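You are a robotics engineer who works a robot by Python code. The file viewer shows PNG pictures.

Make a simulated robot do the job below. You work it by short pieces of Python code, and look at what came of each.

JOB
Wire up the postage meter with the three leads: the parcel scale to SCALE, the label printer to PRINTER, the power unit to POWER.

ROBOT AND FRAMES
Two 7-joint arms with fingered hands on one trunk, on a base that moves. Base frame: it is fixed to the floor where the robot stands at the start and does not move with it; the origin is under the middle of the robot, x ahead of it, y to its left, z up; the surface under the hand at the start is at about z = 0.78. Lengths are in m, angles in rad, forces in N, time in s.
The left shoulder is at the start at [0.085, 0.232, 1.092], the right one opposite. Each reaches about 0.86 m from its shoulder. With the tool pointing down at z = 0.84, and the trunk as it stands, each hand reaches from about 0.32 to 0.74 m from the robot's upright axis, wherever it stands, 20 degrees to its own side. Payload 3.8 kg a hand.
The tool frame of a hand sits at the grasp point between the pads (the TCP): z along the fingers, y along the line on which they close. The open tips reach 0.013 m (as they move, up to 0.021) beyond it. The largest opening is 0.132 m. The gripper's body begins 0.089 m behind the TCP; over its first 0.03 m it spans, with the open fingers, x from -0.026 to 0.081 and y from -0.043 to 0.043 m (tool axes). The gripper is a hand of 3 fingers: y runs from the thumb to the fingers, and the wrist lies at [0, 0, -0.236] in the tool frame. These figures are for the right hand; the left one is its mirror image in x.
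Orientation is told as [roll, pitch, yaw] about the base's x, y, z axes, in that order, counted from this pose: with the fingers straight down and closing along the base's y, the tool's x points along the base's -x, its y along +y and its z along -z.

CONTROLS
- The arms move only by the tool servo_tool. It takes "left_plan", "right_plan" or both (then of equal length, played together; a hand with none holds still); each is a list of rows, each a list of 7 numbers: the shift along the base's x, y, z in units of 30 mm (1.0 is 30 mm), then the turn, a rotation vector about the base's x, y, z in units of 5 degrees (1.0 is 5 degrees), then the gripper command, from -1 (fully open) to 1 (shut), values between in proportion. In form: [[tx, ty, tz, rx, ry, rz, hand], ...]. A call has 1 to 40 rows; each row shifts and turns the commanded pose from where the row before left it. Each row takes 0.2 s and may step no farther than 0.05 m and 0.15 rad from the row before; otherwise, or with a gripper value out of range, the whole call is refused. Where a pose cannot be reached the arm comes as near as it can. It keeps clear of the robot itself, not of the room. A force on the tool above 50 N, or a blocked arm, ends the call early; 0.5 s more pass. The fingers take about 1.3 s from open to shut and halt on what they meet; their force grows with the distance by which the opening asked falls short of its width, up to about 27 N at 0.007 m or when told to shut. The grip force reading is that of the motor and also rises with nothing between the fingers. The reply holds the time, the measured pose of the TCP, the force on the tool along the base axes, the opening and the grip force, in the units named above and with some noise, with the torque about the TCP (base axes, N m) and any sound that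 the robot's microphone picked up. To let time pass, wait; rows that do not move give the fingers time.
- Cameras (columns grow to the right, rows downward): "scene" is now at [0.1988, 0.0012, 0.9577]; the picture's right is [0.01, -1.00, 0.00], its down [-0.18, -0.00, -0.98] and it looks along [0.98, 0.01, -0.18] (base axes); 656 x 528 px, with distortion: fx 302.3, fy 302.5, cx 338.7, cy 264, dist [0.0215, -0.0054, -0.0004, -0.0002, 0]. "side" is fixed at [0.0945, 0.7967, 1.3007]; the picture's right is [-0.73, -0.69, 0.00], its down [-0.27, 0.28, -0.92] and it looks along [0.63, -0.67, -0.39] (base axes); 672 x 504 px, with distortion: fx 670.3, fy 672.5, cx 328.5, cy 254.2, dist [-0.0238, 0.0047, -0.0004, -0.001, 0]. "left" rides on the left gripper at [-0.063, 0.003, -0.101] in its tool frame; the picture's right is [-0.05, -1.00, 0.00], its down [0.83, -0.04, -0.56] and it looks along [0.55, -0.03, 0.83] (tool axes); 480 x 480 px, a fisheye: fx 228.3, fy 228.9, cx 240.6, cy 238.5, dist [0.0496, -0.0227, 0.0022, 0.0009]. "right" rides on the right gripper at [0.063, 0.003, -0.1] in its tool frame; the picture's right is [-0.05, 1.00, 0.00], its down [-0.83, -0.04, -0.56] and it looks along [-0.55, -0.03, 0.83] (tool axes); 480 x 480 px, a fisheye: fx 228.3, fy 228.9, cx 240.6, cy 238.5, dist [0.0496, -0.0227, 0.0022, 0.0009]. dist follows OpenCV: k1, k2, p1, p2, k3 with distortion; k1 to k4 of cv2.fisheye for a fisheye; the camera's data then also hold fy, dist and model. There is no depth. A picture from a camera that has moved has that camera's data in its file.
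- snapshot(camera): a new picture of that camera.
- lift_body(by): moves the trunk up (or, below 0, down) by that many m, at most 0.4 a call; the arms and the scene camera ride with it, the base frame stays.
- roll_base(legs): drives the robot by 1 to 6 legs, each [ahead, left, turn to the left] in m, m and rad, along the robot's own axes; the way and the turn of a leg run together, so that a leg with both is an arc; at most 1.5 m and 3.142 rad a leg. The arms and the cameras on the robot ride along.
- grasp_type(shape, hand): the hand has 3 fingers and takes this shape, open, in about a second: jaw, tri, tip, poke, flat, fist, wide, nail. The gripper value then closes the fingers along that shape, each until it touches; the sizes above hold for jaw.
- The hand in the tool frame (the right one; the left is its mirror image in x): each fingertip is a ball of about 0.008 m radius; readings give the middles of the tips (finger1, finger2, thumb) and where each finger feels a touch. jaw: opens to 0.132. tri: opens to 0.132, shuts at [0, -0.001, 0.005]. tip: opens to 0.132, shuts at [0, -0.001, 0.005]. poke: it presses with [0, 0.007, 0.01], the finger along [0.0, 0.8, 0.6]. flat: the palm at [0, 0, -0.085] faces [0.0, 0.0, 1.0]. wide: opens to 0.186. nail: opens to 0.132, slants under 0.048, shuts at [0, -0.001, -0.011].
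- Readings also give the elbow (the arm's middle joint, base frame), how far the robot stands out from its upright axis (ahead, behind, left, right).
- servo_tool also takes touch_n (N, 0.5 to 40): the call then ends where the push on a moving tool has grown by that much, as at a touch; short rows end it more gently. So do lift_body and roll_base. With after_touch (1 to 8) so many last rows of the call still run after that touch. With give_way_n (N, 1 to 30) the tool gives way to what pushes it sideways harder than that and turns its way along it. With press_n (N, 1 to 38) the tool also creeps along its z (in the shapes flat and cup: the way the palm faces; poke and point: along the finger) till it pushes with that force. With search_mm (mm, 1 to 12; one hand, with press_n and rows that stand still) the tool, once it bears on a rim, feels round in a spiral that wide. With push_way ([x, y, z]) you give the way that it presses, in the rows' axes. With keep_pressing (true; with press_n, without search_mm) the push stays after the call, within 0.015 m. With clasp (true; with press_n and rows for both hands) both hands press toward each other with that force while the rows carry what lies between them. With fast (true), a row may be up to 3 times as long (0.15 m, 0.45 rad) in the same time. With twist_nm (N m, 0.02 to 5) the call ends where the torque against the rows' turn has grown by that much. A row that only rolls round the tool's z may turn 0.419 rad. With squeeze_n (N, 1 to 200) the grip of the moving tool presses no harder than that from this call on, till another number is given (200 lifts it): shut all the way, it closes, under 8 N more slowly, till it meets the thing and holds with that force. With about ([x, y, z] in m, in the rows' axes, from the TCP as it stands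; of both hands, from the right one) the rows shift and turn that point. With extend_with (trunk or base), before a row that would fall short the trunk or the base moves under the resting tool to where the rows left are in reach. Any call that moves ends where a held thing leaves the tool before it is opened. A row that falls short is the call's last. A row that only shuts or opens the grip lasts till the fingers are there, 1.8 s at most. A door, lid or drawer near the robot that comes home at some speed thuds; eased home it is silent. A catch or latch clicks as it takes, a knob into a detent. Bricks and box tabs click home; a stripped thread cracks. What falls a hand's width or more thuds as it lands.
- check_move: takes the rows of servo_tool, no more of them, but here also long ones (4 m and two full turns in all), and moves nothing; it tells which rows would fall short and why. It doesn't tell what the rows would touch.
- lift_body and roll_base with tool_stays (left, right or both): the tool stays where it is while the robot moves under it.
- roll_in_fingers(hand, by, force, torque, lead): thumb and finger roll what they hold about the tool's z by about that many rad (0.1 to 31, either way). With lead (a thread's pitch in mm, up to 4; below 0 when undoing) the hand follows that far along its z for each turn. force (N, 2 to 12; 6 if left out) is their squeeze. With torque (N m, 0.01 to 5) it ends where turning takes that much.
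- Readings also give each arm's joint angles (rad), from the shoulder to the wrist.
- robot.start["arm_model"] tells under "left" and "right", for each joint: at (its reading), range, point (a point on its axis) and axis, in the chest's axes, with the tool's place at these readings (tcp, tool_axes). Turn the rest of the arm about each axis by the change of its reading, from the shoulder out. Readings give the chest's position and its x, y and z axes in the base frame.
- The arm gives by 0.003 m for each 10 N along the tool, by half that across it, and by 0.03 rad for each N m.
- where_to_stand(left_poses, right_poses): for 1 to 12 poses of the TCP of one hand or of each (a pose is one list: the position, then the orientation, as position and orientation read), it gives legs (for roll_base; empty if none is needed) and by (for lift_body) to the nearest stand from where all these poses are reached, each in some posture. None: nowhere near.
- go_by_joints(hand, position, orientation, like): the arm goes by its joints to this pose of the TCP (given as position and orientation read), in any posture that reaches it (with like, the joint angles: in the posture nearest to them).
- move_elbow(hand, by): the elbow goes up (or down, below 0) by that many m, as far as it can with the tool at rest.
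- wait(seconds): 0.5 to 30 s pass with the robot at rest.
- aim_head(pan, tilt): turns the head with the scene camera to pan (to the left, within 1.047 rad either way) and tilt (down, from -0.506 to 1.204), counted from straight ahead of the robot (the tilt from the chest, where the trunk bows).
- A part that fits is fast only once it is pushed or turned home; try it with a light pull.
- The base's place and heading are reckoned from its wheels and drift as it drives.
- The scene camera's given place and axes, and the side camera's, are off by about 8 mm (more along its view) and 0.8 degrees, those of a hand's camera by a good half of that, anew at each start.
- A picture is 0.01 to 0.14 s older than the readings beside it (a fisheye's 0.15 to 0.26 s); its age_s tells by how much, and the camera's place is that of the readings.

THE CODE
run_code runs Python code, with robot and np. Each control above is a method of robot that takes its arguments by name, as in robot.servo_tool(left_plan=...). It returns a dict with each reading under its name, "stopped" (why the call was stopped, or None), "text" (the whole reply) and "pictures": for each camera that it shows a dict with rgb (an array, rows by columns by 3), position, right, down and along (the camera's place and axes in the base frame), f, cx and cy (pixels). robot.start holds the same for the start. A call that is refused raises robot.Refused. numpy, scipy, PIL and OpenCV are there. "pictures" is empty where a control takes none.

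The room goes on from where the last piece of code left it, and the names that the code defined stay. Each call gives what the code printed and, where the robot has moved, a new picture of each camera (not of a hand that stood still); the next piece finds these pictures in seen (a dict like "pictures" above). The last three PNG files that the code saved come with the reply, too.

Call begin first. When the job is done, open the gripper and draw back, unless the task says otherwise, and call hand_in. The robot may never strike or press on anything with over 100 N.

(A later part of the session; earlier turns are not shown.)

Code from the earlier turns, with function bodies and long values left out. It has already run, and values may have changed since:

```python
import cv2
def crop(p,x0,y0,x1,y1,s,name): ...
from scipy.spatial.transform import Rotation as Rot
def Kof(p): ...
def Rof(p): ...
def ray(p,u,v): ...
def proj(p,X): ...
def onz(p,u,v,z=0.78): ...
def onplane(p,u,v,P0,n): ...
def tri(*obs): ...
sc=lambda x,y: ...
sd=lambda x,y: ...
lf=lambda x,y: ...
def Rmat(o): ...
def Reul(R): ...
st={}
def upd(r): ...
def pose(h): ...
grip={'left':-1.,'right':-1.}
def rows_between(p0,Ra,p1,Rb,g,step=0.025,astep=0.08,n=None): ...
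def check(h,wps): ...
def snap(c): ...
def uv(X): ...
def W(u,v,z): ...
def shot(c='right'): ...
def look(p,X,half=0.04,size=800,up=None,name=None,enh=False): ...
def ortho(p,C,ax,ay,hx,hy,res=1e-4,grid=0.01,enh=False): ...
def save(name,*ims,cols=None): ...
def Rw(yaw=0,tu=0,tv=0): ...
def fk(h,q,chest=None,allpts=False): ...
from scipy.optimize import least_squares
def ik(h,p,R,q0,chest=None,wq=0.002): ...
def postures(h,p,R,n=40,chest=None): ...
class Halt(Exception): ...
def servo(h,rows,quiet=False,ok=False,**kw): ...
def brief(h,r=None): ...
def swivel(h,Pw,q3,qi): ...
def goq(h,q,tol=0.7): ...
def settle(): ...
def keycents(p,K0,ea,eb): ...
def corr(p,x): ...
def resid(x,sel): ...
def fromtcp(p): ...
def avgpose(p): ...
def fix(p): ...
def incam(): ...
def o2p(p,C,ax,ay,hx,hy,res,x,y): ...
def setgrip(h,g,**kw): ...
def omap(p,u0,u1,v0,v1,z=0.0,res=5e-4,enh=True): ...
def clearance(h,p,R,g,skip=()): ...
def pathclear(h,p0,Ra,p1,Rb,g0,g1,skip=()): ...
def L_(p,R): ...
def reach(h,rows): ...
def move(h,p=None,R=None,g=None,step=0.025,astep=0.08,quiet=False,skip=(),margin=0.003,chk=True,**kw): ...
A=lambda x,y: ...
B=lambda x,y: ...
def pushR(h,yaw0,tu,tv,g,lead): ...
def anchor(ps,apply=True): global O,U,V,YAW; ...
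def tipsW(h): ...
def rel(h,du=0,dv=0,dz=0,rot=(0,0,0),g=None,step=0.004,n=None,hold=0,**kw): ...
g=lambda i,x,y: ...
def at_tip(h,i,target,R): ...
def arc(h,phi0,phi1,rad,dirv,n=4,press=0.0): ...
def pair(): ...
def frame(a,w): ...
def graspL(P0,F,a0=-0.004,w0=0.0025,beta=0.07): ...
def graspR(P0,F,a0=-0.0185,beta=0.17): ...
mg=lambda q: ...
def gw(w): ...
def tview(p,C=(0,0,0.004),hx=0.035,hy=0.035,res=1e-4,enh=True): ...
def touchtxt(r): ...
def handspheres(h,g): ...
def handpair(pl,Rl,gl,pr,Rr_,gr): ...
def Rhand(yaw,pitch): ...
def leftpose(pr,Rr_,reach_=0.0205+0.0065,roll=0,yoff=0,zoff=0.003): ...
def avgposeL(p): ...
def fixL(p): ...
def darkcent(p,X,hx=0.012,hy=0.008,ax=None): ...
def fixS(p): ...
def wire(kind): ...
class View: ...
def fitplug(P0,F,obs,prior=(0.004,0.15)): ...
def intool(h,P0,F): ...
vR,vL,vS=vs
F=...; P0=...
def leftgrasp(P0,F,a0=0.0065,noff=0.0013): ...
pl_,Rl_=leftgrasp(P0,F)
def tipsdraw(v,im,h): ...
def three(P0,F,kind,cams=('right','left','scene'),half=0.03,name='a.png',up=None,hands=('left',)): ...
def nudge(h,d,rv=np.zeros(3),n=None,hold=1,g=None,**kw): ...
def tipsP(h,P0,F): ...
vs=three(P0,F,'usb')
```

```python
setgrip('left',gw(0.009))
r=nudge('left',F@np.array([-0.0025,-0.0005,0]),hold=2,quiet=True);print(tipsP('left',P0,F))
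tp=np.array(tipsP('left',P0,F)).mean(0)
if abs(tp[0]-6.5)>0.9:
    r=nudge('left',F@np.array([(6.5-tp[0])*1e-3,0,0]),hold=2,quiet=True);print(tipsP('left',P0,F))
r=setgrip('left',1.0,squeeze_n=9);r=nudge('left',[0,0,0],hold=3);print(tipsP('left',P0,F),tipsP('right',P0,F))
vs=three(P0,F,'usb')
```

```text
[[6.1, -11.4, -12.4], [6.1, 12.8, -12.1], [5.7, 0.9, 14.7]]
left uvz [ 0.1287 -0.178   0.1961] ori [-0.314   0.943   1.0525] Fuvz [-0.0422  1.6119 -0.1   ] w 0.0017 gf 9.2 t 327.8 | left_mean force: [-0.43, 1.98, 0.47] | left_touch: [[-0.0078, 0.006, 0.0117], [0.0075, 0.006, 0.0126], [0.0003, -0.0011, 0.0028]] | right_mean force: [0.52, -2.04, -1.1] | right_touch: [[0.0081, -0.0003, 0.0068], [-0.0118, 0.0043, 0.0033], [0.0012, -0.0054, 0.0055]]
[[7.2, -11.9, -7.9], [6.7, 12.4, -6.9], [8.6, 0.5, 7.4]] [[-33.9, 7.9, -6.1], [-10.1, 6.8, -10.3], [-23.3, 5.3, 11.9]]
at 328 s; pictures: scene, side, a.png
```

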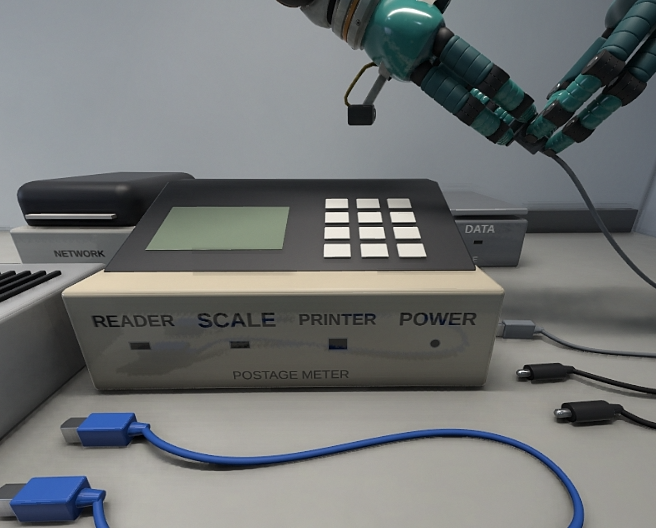

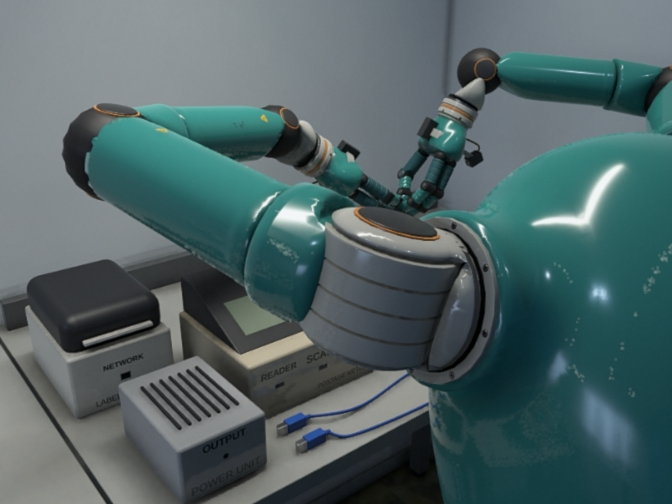

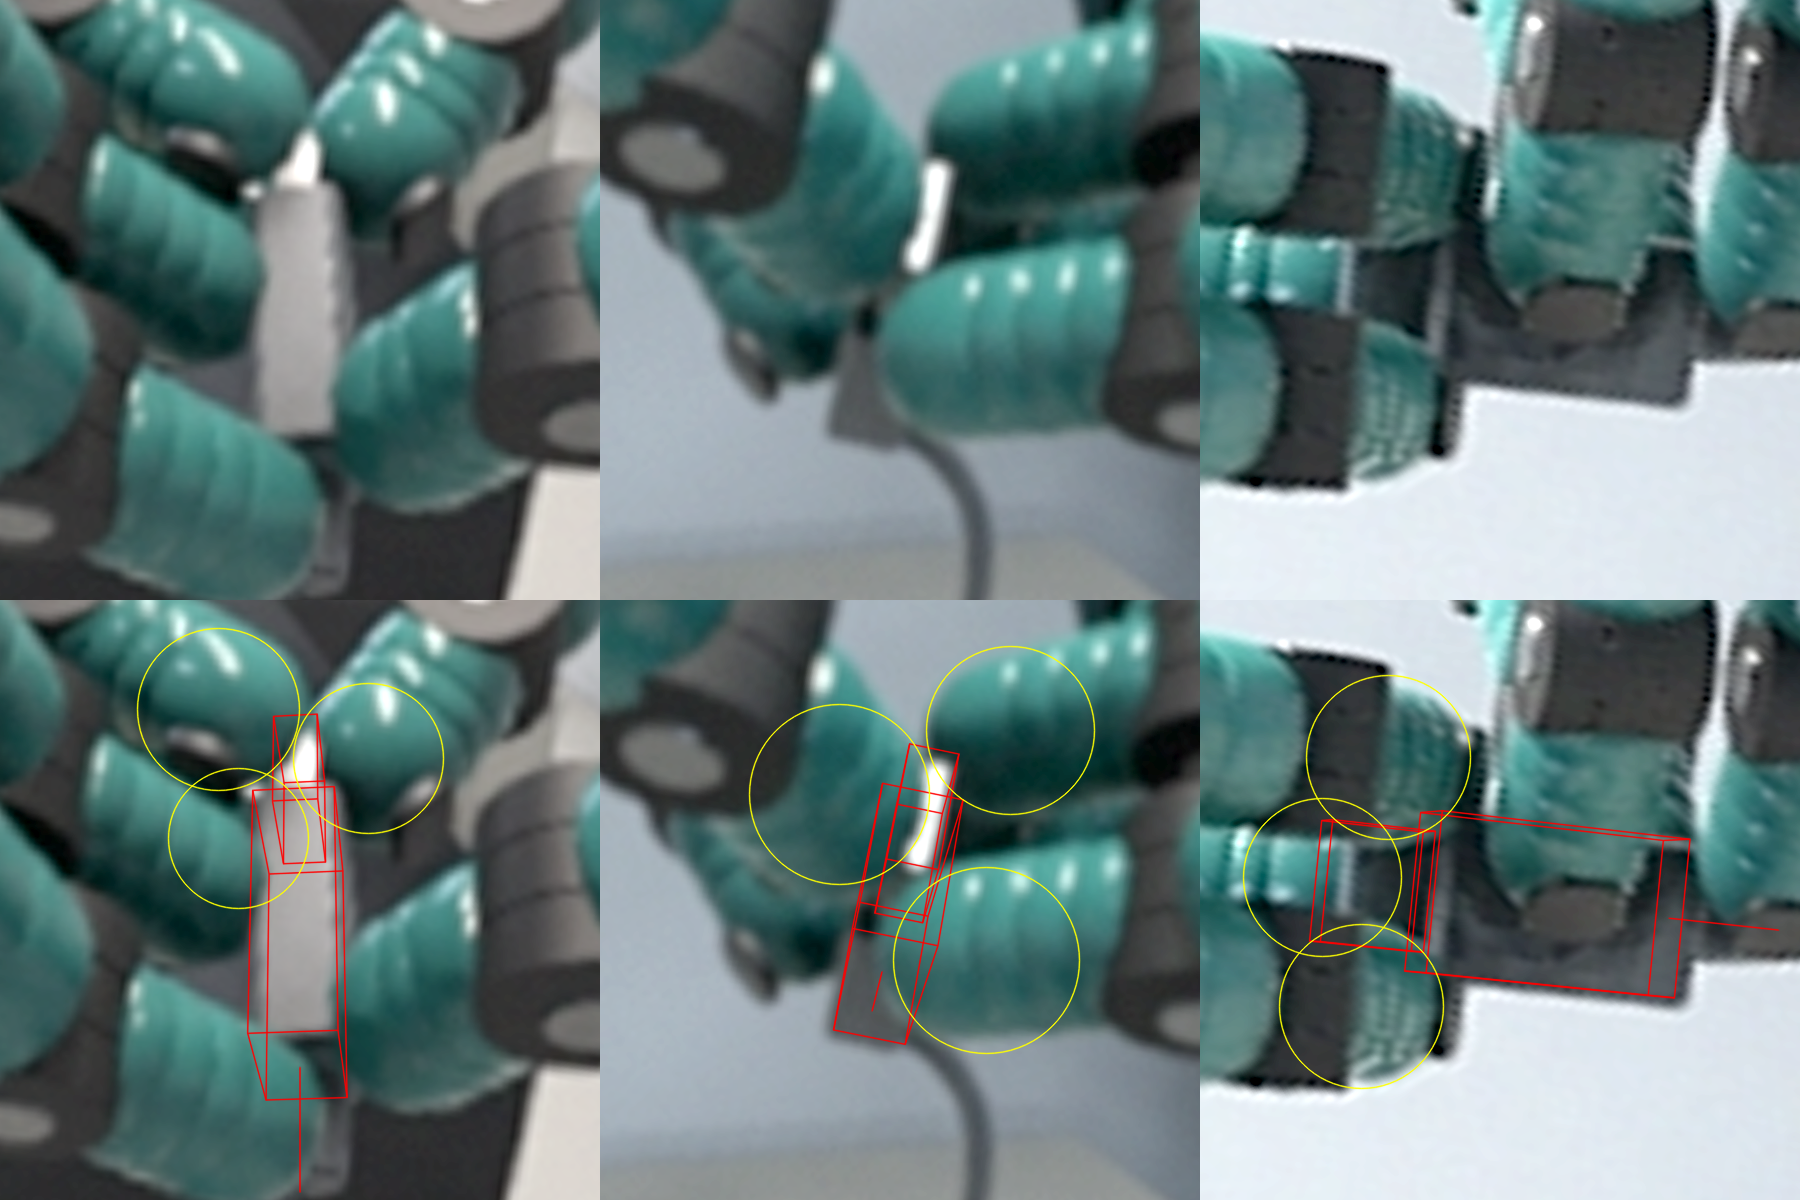

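```python
r=servo('right',[[0,0,0,0,0,0,g_] for g_ in np.linspace(0.95,gw(0.013),5)]+[[0,0,0,0,0,0,gw(0.013)]]*3)
print(tipsP('left',P0,F),tipsP('right',P0,F),st['left_finger_force'],st['left_gripper_width'])
vs=three(P0,F,'usb')
```

```text
right uvz [ 0.1212 -0.2103  0.1867] ori [-0.005  -0.547   1.3535] Fuvz [ 1.9896 -1.1143  0.4   ] w 0.0123 gf 0.0 t 329.9 | left_mean force: [-1.03, 1.04, 0.09] | left_touch: [[-0.0076, 0.0061, 0.0118], [0.0065, 0.0064, 0.0111], [-0.0006, 0.0009, 0.0049]] | right_mean force: [1.15, -1.02, 0.4] | right_touch: [-, -, [0.0017, -0.0096, 0.0056]]
[[6.3, -12.0, -8.1], [5.8, 12.3, -7.1], [7.6, -0.0, 6.3]] [[-32.7, 9.1, -15.6], [-9.7, 7.8, -14.0], [-22.8, 4.9, 15.2]] 9.0 0.0018
at 330 s; pictures: scene, right, side, a.png
```

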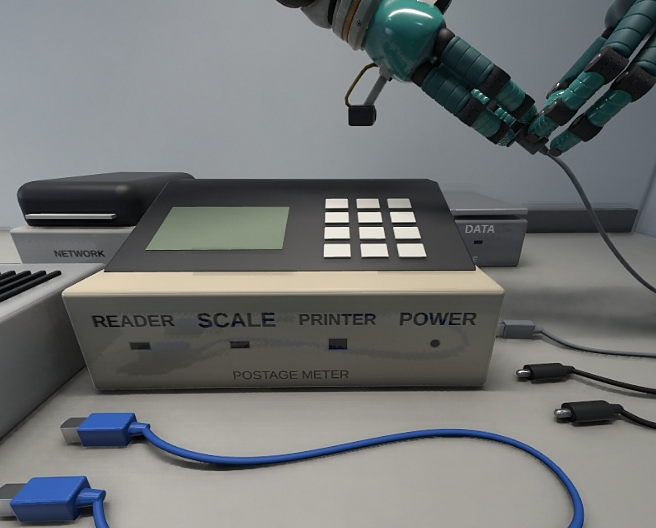

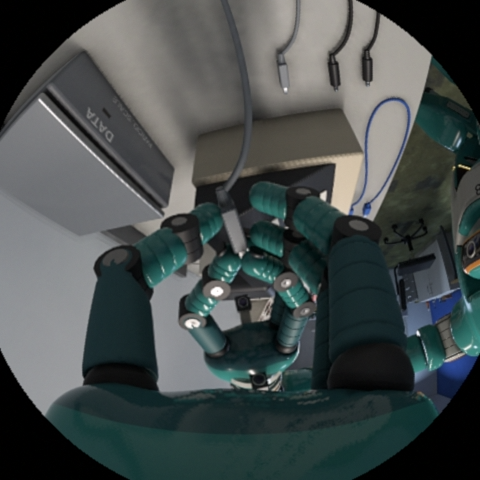

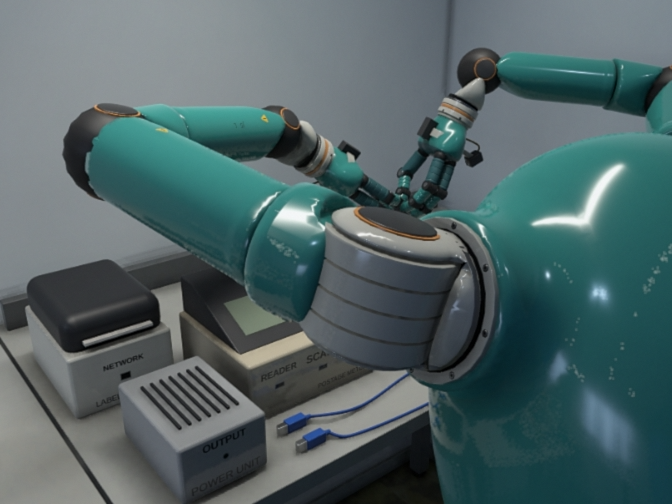

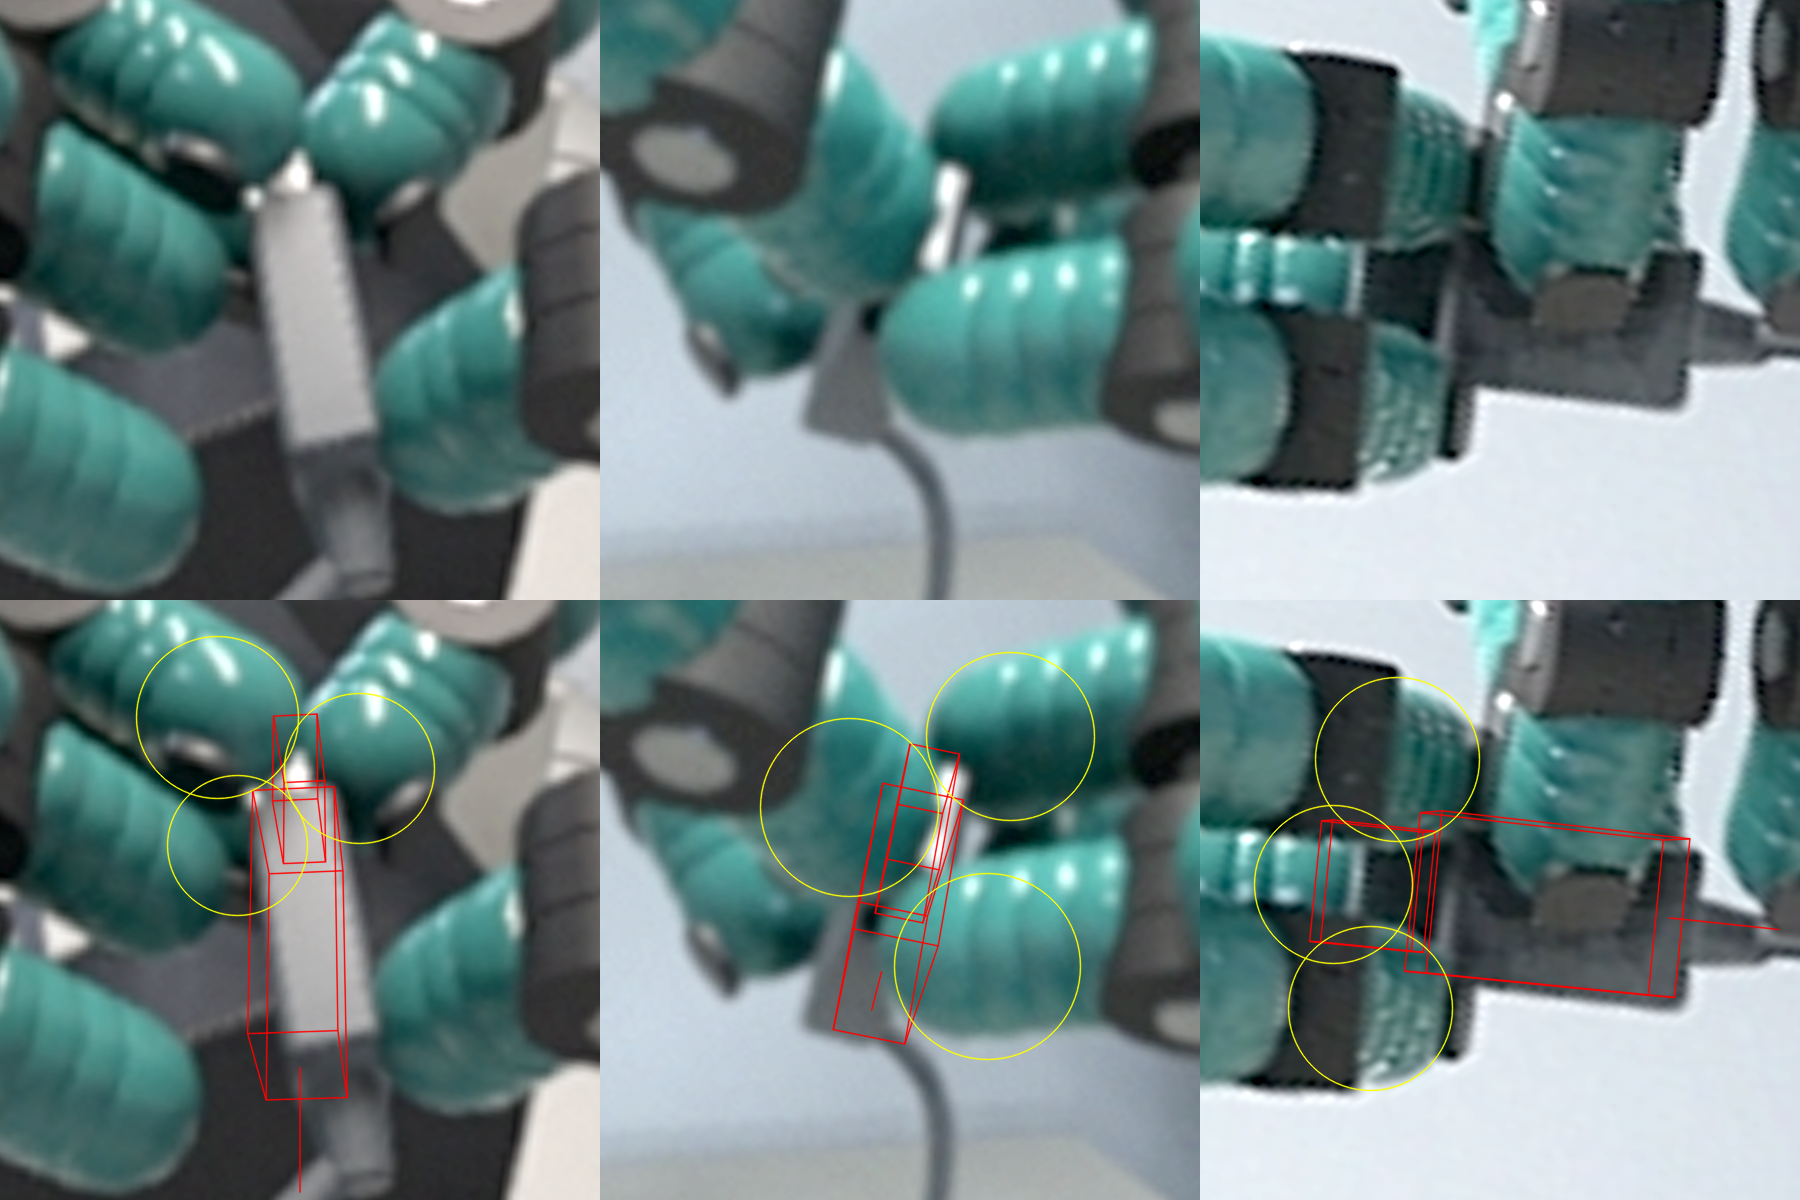

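```python
for w_ in (0.018,0.023):
    r=servo('right',[[0,0,0,0,0,0,gw(w_)]]*4)
    print(tipsP('left',P0,F),st['left_finger_force'],st['left_gripper_width'])
    if 'right_touch' not in r['text']: break
vs=three(P0,F,'usb')
```

```text
right uvz [ 0.1211 -0.2101  0.1866] ori [-0.003  -0.547   1.3535] Fuvz [0.9048 0.0361 0.5   ] w 0.0192 gf 0.2 t 331.1 | left_mean force: [-1.29, 0.34, 0.16] | left_touch: [[-0.0081, 0.0059, 0.0129], [0.0072, 0.006, 0.0101], [0.0005, 0.0007, 0.0042]] | right_mean force: [1.14, 0.0, 0.98] | right_touch: [-, -, [0.002, -0.0114, 0.005]]
[[6.3, -12.0, -7.8], [5.8, 12.3, -6.8], [8.3, -0.1, 5.8]] 9.1 0.0018
right uvz [ 0.121  -0.2103  0.1865] ori [-0.004  -0.55    1.3515] Fuvz [ 0.5304 -0.8298  0.8   ] w 0.0217 gf 0.1 t 332.6 | left_mean force: [-0.47, -0.01, 0.25] | left_touch: [[-0.0086, 0.0056, 0.0114], [0.0079, 0.0058, 0.0105], [0.0001, 0.0001, 0.0058]] | right_mean force: [0.45, -0.02, 0.56] | right_touch: [-, -, [0.0023, -0.0127, 0.0056]]
[[6.5, -12.1, -7.7], [6.1, 12.2, -6.7], [8.6, -0.2, 5.9]] 8.9 0.0019
at 333 s; pictures: scene, right, side, a.png
```

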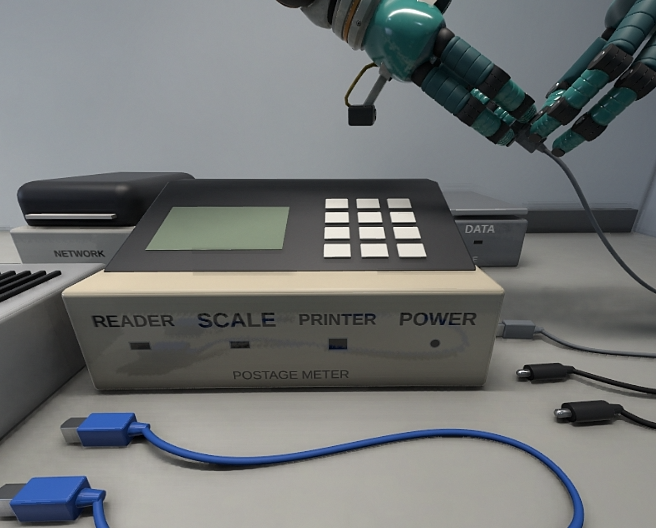

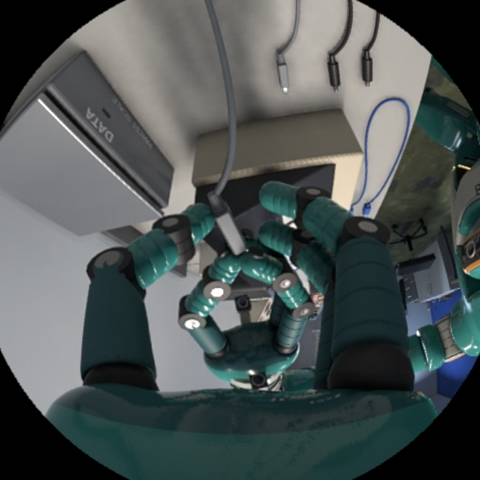

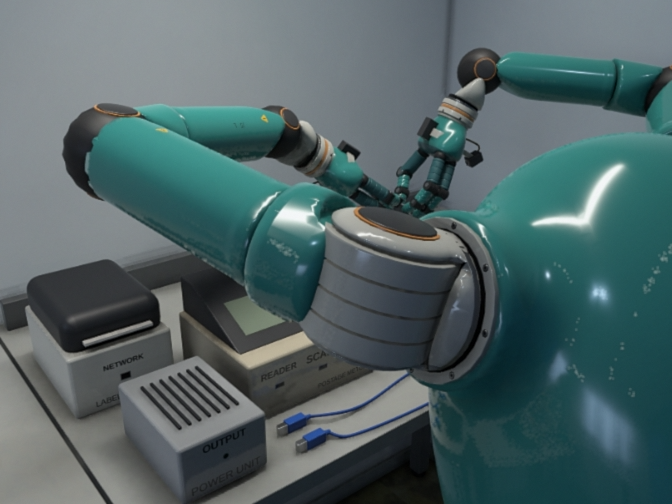

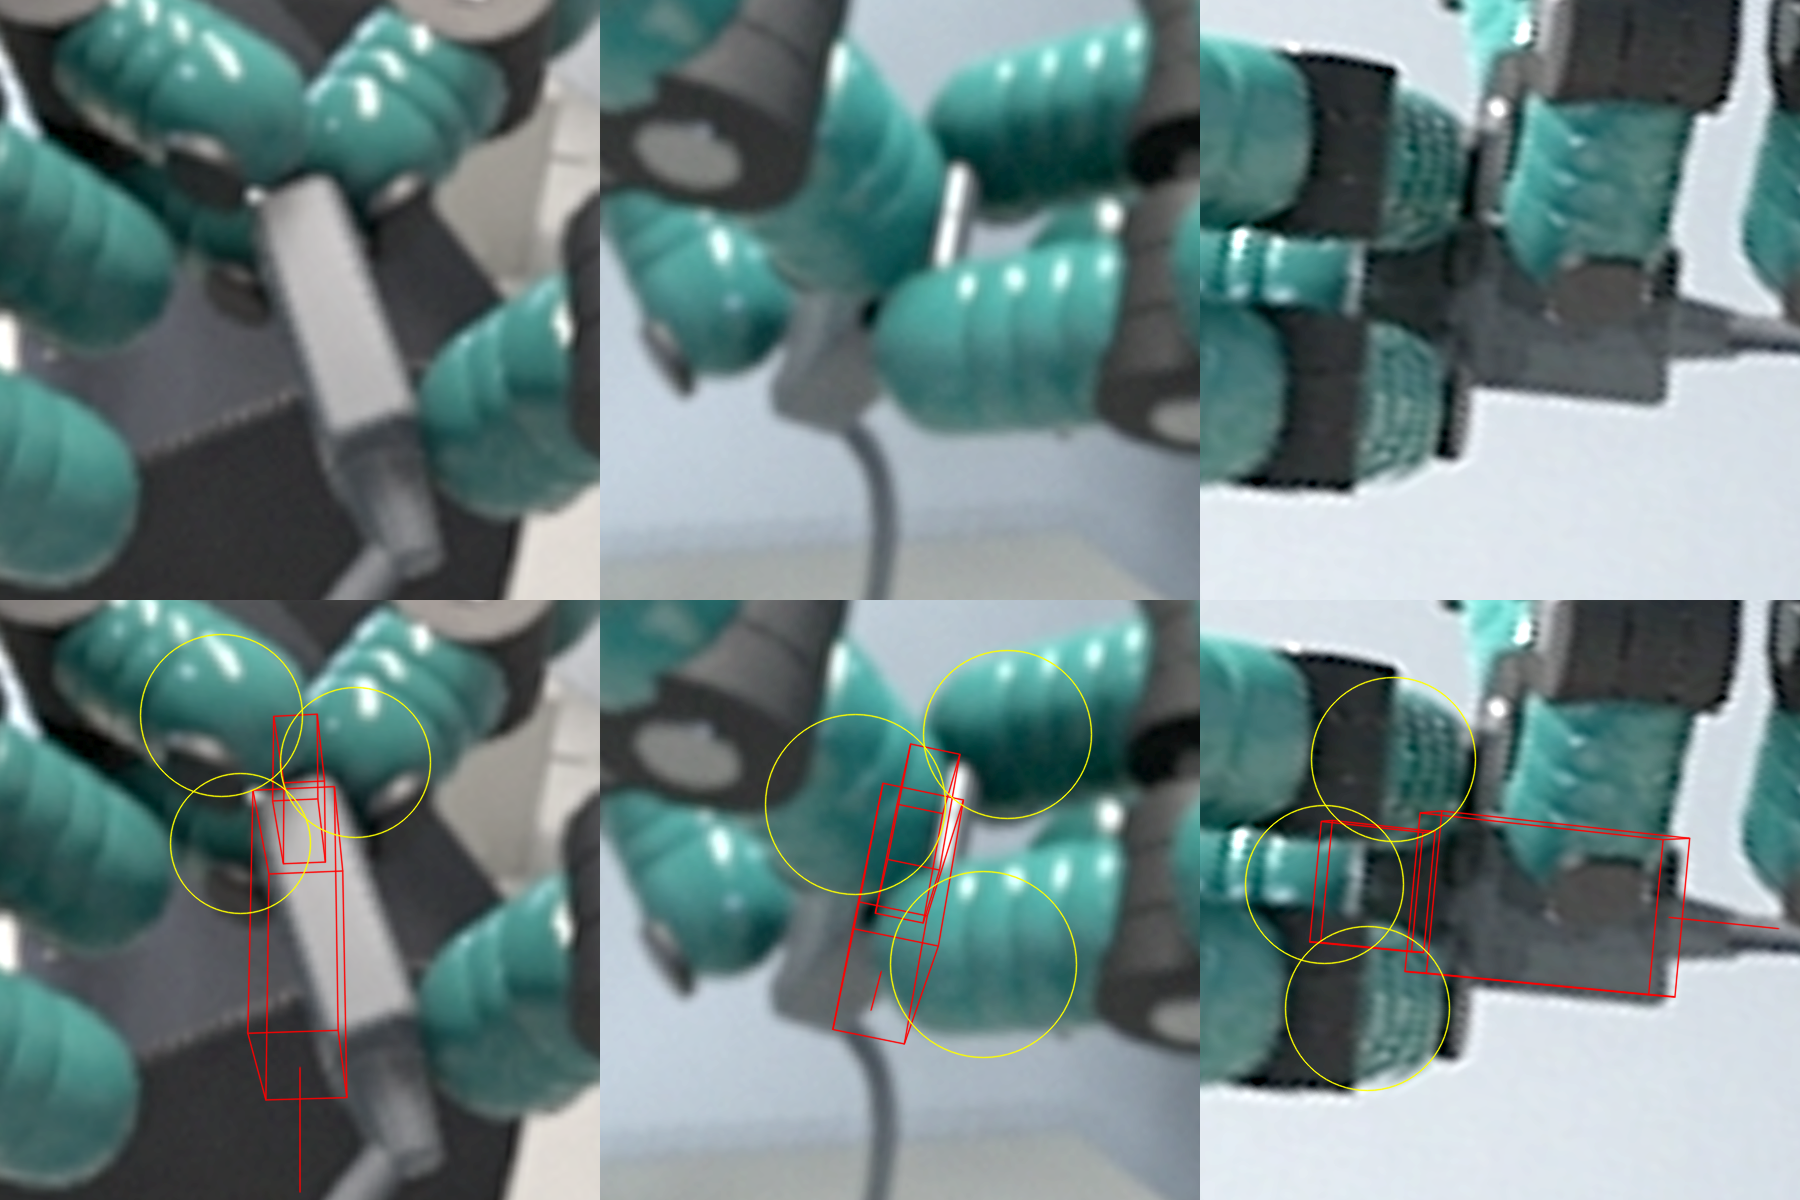

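```python
for w_ in (0.028,0.033,0.04):
    r=servo('right',[[0,0,0,0,0,0,gw(w_)]]*4)
    print(tipsP('left',P0,F),st['left_finger_force'],st['left_gripper_width'])
    if 'right_touch' not in r['text']: break
Fg=F@Rot.from_rotvec([0,np.radians(27),0]).as_matrix()
vs=three(P0,Fg,'usb')
```

```text
right uvz [ 0.121  -0.2102  0.1864] ori [-0.004  -0.55    1.3515] Fuvz [-0.3655 -0.2577 -0.5   ] w 0.0282 gf 0.0 t 333.8 | left_mean force: [-0.25, 0.06, 0.09] | left_touch: [[-0.0075, 0.0056, 0.0117], [0.0071, 0.006, 0.01], [0.0002, 0.0001, 0.0066]] | right_mean force: [0.27, -0.17, 0.14]
[[6.6, -11.8, -7.6], [6.1, 12.5, -6.6], [8.3, 0.4, 4.0]] 9.0 0.0019
at 334 s; pictures: scene, right, side, a.png
```

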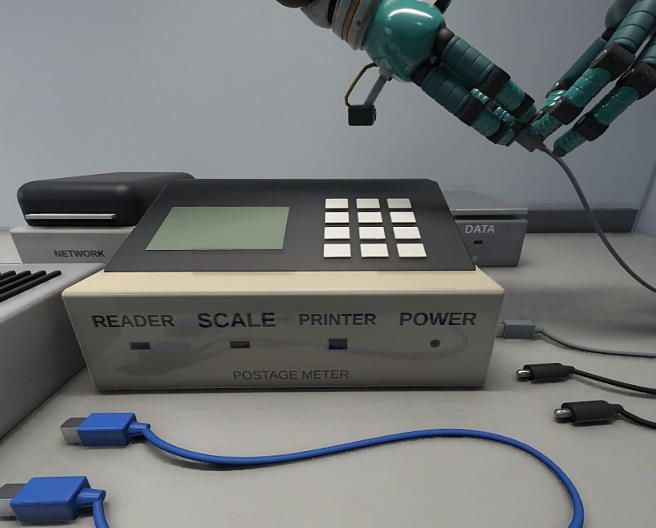

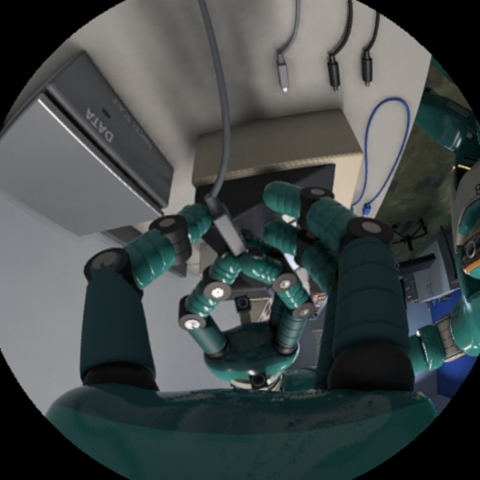

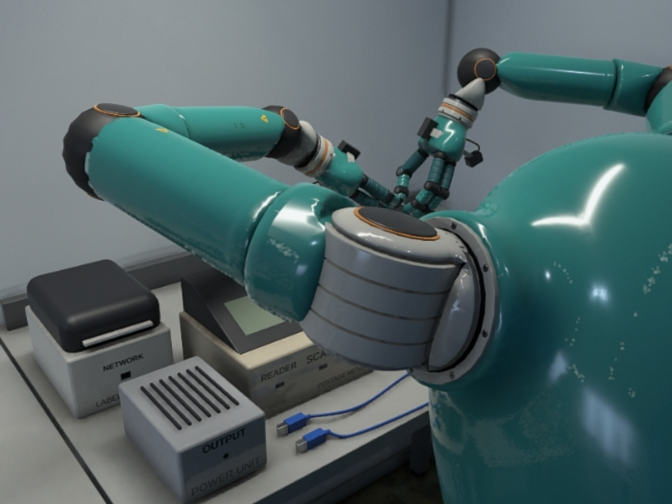

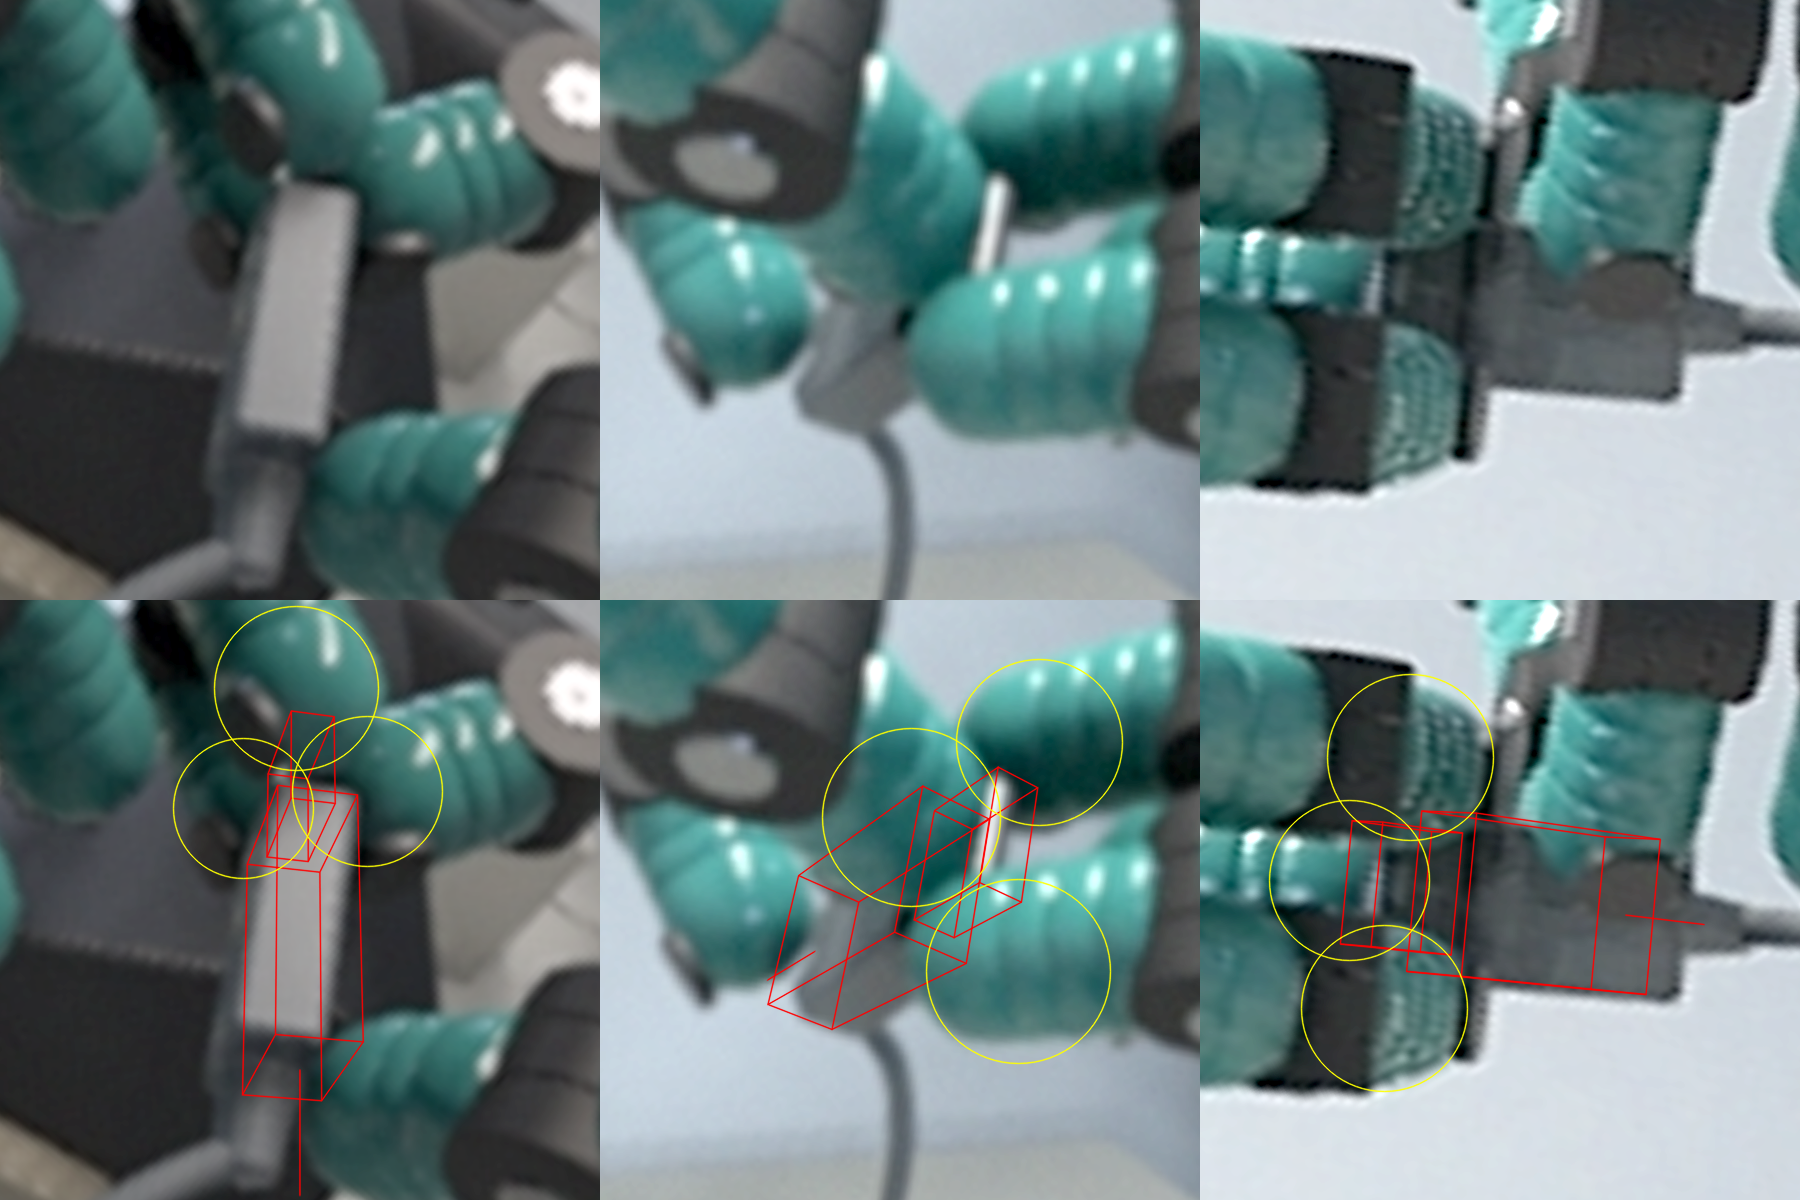

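```python
vR,vL,vS=vs
P0,F=fitplug(P0,Fg,[(vR,(0,8,-4),(284,182)),(vR,(0,8,4),(358,192)),(vR,(-26,8,-4),(243,428)),(vR,(-26,8,4),(325,440)),(vS,(0,-8,-4),(278,388)),(vS,(-26,-8,-4),(478,400)),(vL,(-26,-8,4),(198,405)),(vL,(-26,-8,-4),(255,432)),(vL,(10.5,5.5,0),(395,180))])
PinL,FinL=intool('left',P0,F);print(PinL,FinL)
setgrip('right',gw(0.05))
pr_,Rr_=pose('right')
r=nudge('right',-Rr_[:,2]*0.05+Rr_[:,0]*0.01,n=6)
def rightgrasp(P0,F,a0=-0.0195,beta=0.15):
    a,w,n=F.T;z=-n*np.cos(beta)+a*np.sin(beta);y=w;x=np.cross(y,z)
    return P0+a*a0-z*0.004,np.array([x,y,z]).T
Rt=Rhand(1.35,0.15);Ft=frame(-Rt[:,0],Rt[:,1]);Pt=P0.copy()
Rl2=Ft@FinL.T;pl2=Pt-Rl2@PinL
print(uv(pl2),Reul(Rl2),np.degrees(Rot.from_matrix(Rl2@pose('left')[1].T).magnitude()))
print(handpair(pl2,Rl2,0.97,*rightgrasp(Pt,Ft),gw(0.016)),handpair(pl2,Rl2,0.97,*pose('right'),gw(0.05)),clearance('left',pl2,Rl2,0.97))
pa_,Ra_=pose('left');rv=Rot.from_matrix(Rl2@Ra_.T).as_rotvec()
print([round(handpair(pa_+(pl2-pa_)*s,Rot.from_rotvec(rv*s).as_matrix()@Ra_,0.97,*pose('right'),gw(0.05)),3) for s in np.linspace(0,1,7)])
r=move('left',pl2,Rl2,astep=0.07);settle()
def fromtool(h,Pin,Fin):
    p,R=pose(h);return p+R@Pin,R@Fin
P0,F=fromtool('left',PinL,FinL)
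vs=three(P0,F,'usb')
```

```text
fit shift [-0.9 -0.1  0. ] turn a,w,n [ 0.8 -7.8 -2.5] res mm [-0.5  0.3  0.   1.3 -0.3 -0.5  0.4  0.3 -1.2 -1.1 -0.4 -1.4 -0.5  0.5  0.4 -0.1  0.2  0.3]
[-0.0006  0.0004  0.0113] [[-0.0415  0.9991 -0.01  ]
 [ 0.3288  0.0042 -0.9444]
 [-0.9435 -0.0425 -0.3287]]
right uvz [ 0.113  -0.2432  0.2233] ori [-0.004  -0.55    1.3515] Fuvz [-0.1738  0.4794  0.4   ] w 0.0498 gf 0.1 t 336.3 | left_touch: [[-0.0072, 0.0055, 0.0116], [0.007, 0.0062, 0.0108], [0.0008, -0.0001, 0.0071]]
[ 0.1285 -0.1778  0.1947] [-1.086  -0.0161 -0.3317] 79.65096178602569
0.0010643741779323007 0.04580178125625581 (np.float64(0.019521739997891044), 'meter', array([-0.012,  0.042, -0.044]))
[np.float64(0.039), np.float64(0.04), np.float64(0.042), np.float64(0.045), np.float64(0.048), np.float64(0.047), np.float64(0.046)]
left uvz [ 0.1288 -0.1788  0.1956] ori [-1.087  -0.024  -0.1755] Fuvz [-0.3055 -0.6532 -0.1   ] w 0.0019 gf 9.3 t 340.8 | left_touch: [[-0.0069, 0.006, 0.0119], [0.0074, 0.0064, 0.01], [-0.0006, -0.0003, 0.0067]]
at 341 s; pictures: scene, right, left, side, a.png
```

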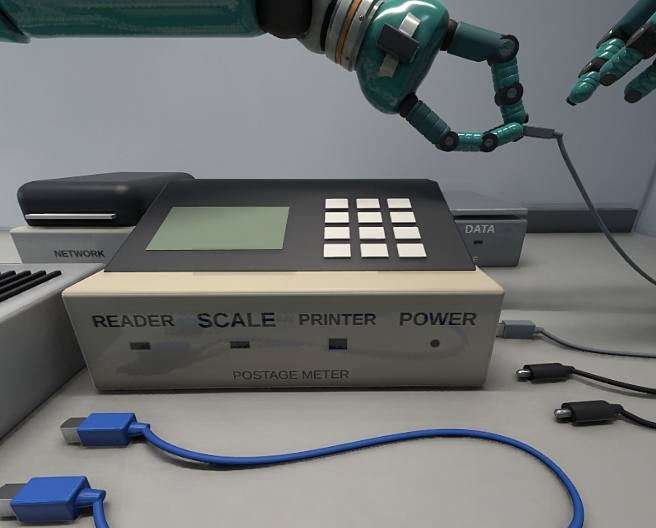

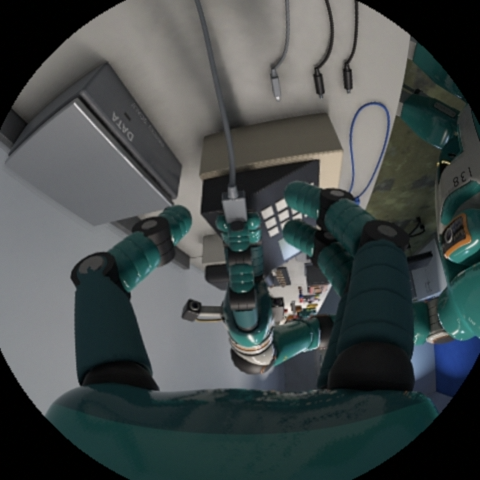

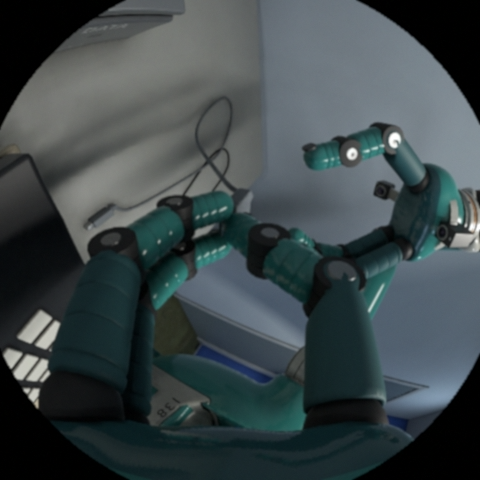

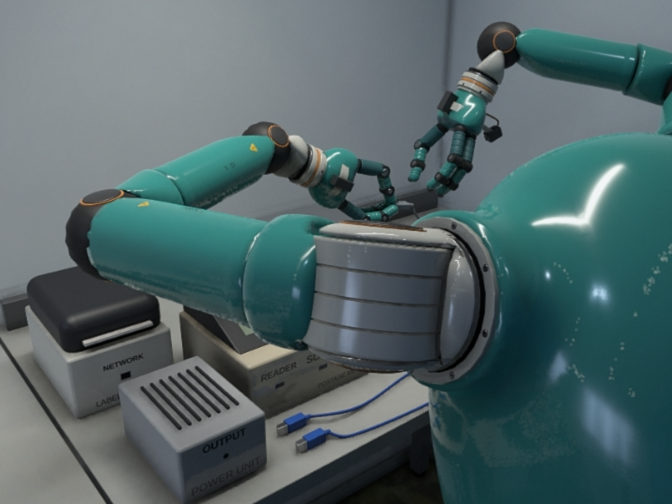

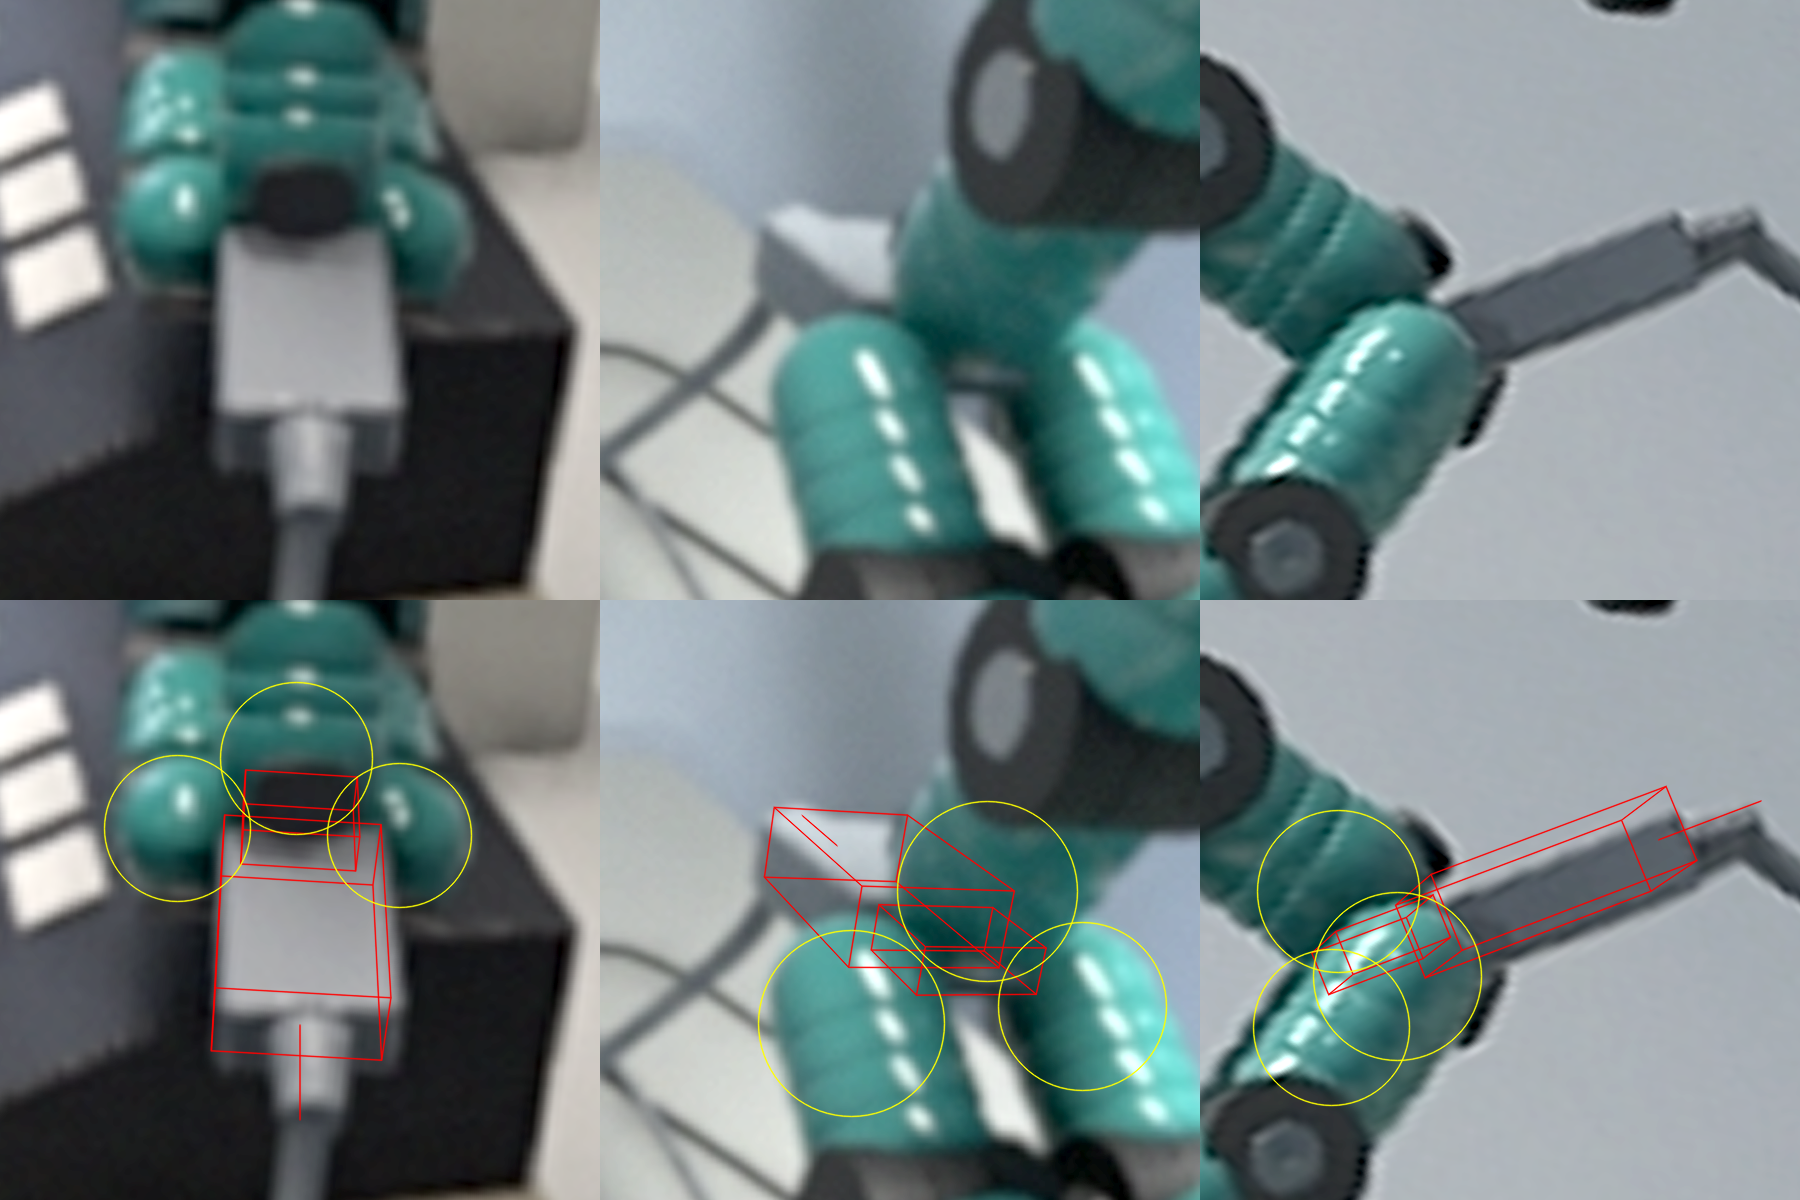

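```python
def fitplug(P0,F,obs,prior=(0.004,0.15),sig={'right':0.0003,'left':0.0008,'scene':0.0015}):
    V_=[];[V_.append(o[0]) for o in obs if not any(o[0] is v for v in V_)]
    idx=lambda v:[i for i,u_ in enumerate(V_) if u_ is v][0]
    sg=np.repeat([sig[v.p.get('cam','scene')] for v in V_],2)
    def f(x):
        Fn=F@Rot.from_rotvec(x[3:6]).as_matrix();Pn=P0+x[:3];off=x[6:].reshape(-1,2)
        return np.r_[np.concatenate([((v.px(Pn+Fn@(np.array(m)*1e-3))[0]-np.array(px))*2*v.half/v.size+off[idx(v)])/0.0004 for v,m,px in obs]),x[:3]/prior[0],x[3:6]/prior[1],x[6:]/sg]
    s=least_squares(f,np.zeros(6+2*len(V_)),x_scale=[.001]*3+[.05]*3+[.001]*2*len(V_),loss='soft_l1')
    print('fit shift',(F.T@s.x[:3]*1000).round(1),'turn a,w,n',np.degrees(s.x[3:6]).round(1),'view offs',(s.x[6:]*1000).round(1),'res mm',(s.fun[:2*len(obs)]*0.4).round(1))
    return P0+s.x[:3],F@Rot.from_rotvec(s.x[3:6]).as_matrix()
vR,vL,vS=vs
P0,F=fitplug(P0,F,[(vR,(0,8,4),(222,228)),(vR,(0,-8,4),(382,230)),(vR,(-26,8,4),(218,410)),(vR,(-26,-8,4),(402,408)),(vR,(-26,8,-4),(217,468)),
  (vS,(-26,8,4),(476,212)),(vS,(-26,8,-4),(497,280)),(vS,(0,8,4),(243,306)),(vS,(-38,0,0),(558,232)),(vL,(-26,-8,4),(162,226)),(vL,(-26,-8,-4),(156,290))])
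PinL,FinL=intool('left',P0,F)
pg,Rg=rightgrasp(P0,F,a0=-0.020)
setgrip('right',gw(0.03))
r=move('right',pg-Rg[:,2]*0.025+Rg[:,0]*0.005,Rg,step=0.01)
r=move('right',pg,Rg,step=0.003,chk=False,touch_n=2,ok=True);settle()
P0,F=fromtool('left',PinL,FinL)
print(tipsP('right',P0,F))
vs=three(P0,F,'usb',hands=('right',))
```

```text
fit shift [-0.2  0.  -1.4] turn a,w,n [-1.2 -0.5  2.1] view offs [-0.  -0.1 -0.3  1.1 -0.   0.3] res mm [ 0.   0.1 -0.4  0.3  0.5 -0.4 -0.4  0.1  0.3 -0.1 -0.4  0.2  0.4  0.8 -0.4 -0.8  0.4 -0.3  0.2 -0.3 -0.2  0.2]
right uvz [ 0.1222 -0.2216  0.2098] ori [-0.03   -0.305   1.3965] Fuvz [ 0.6082 -0.0089  0.4   ] w 0.0292 gf 0.1 t 343.8 | left_touch: [[-0.0068, 0.0063, 0.0116], [0.0064, 0.0058, 0.0102], [0.0006, 0.0004, 0.007]]
right uvz [ 0.1232 -0.2104  0.1895] ori [-0.038  -0.307   1.3995] Fuvz [ 0.2127 -0.0689  0.    ] w 0.0292 gf 0.0 t 346.1 | left_touch: [[-0.0076, 0.0059, 0.0126], [0.0063, 0.0065, 0.0103], [-0.0003, 0.0005, 0.0069]]
[[-33.5, 23.8, -2.1], [-9.4, 23.8, 1.0], [-20.5, -23.6, -0.0]]
at 347 s; pictures: scene, right, side, a.png
```

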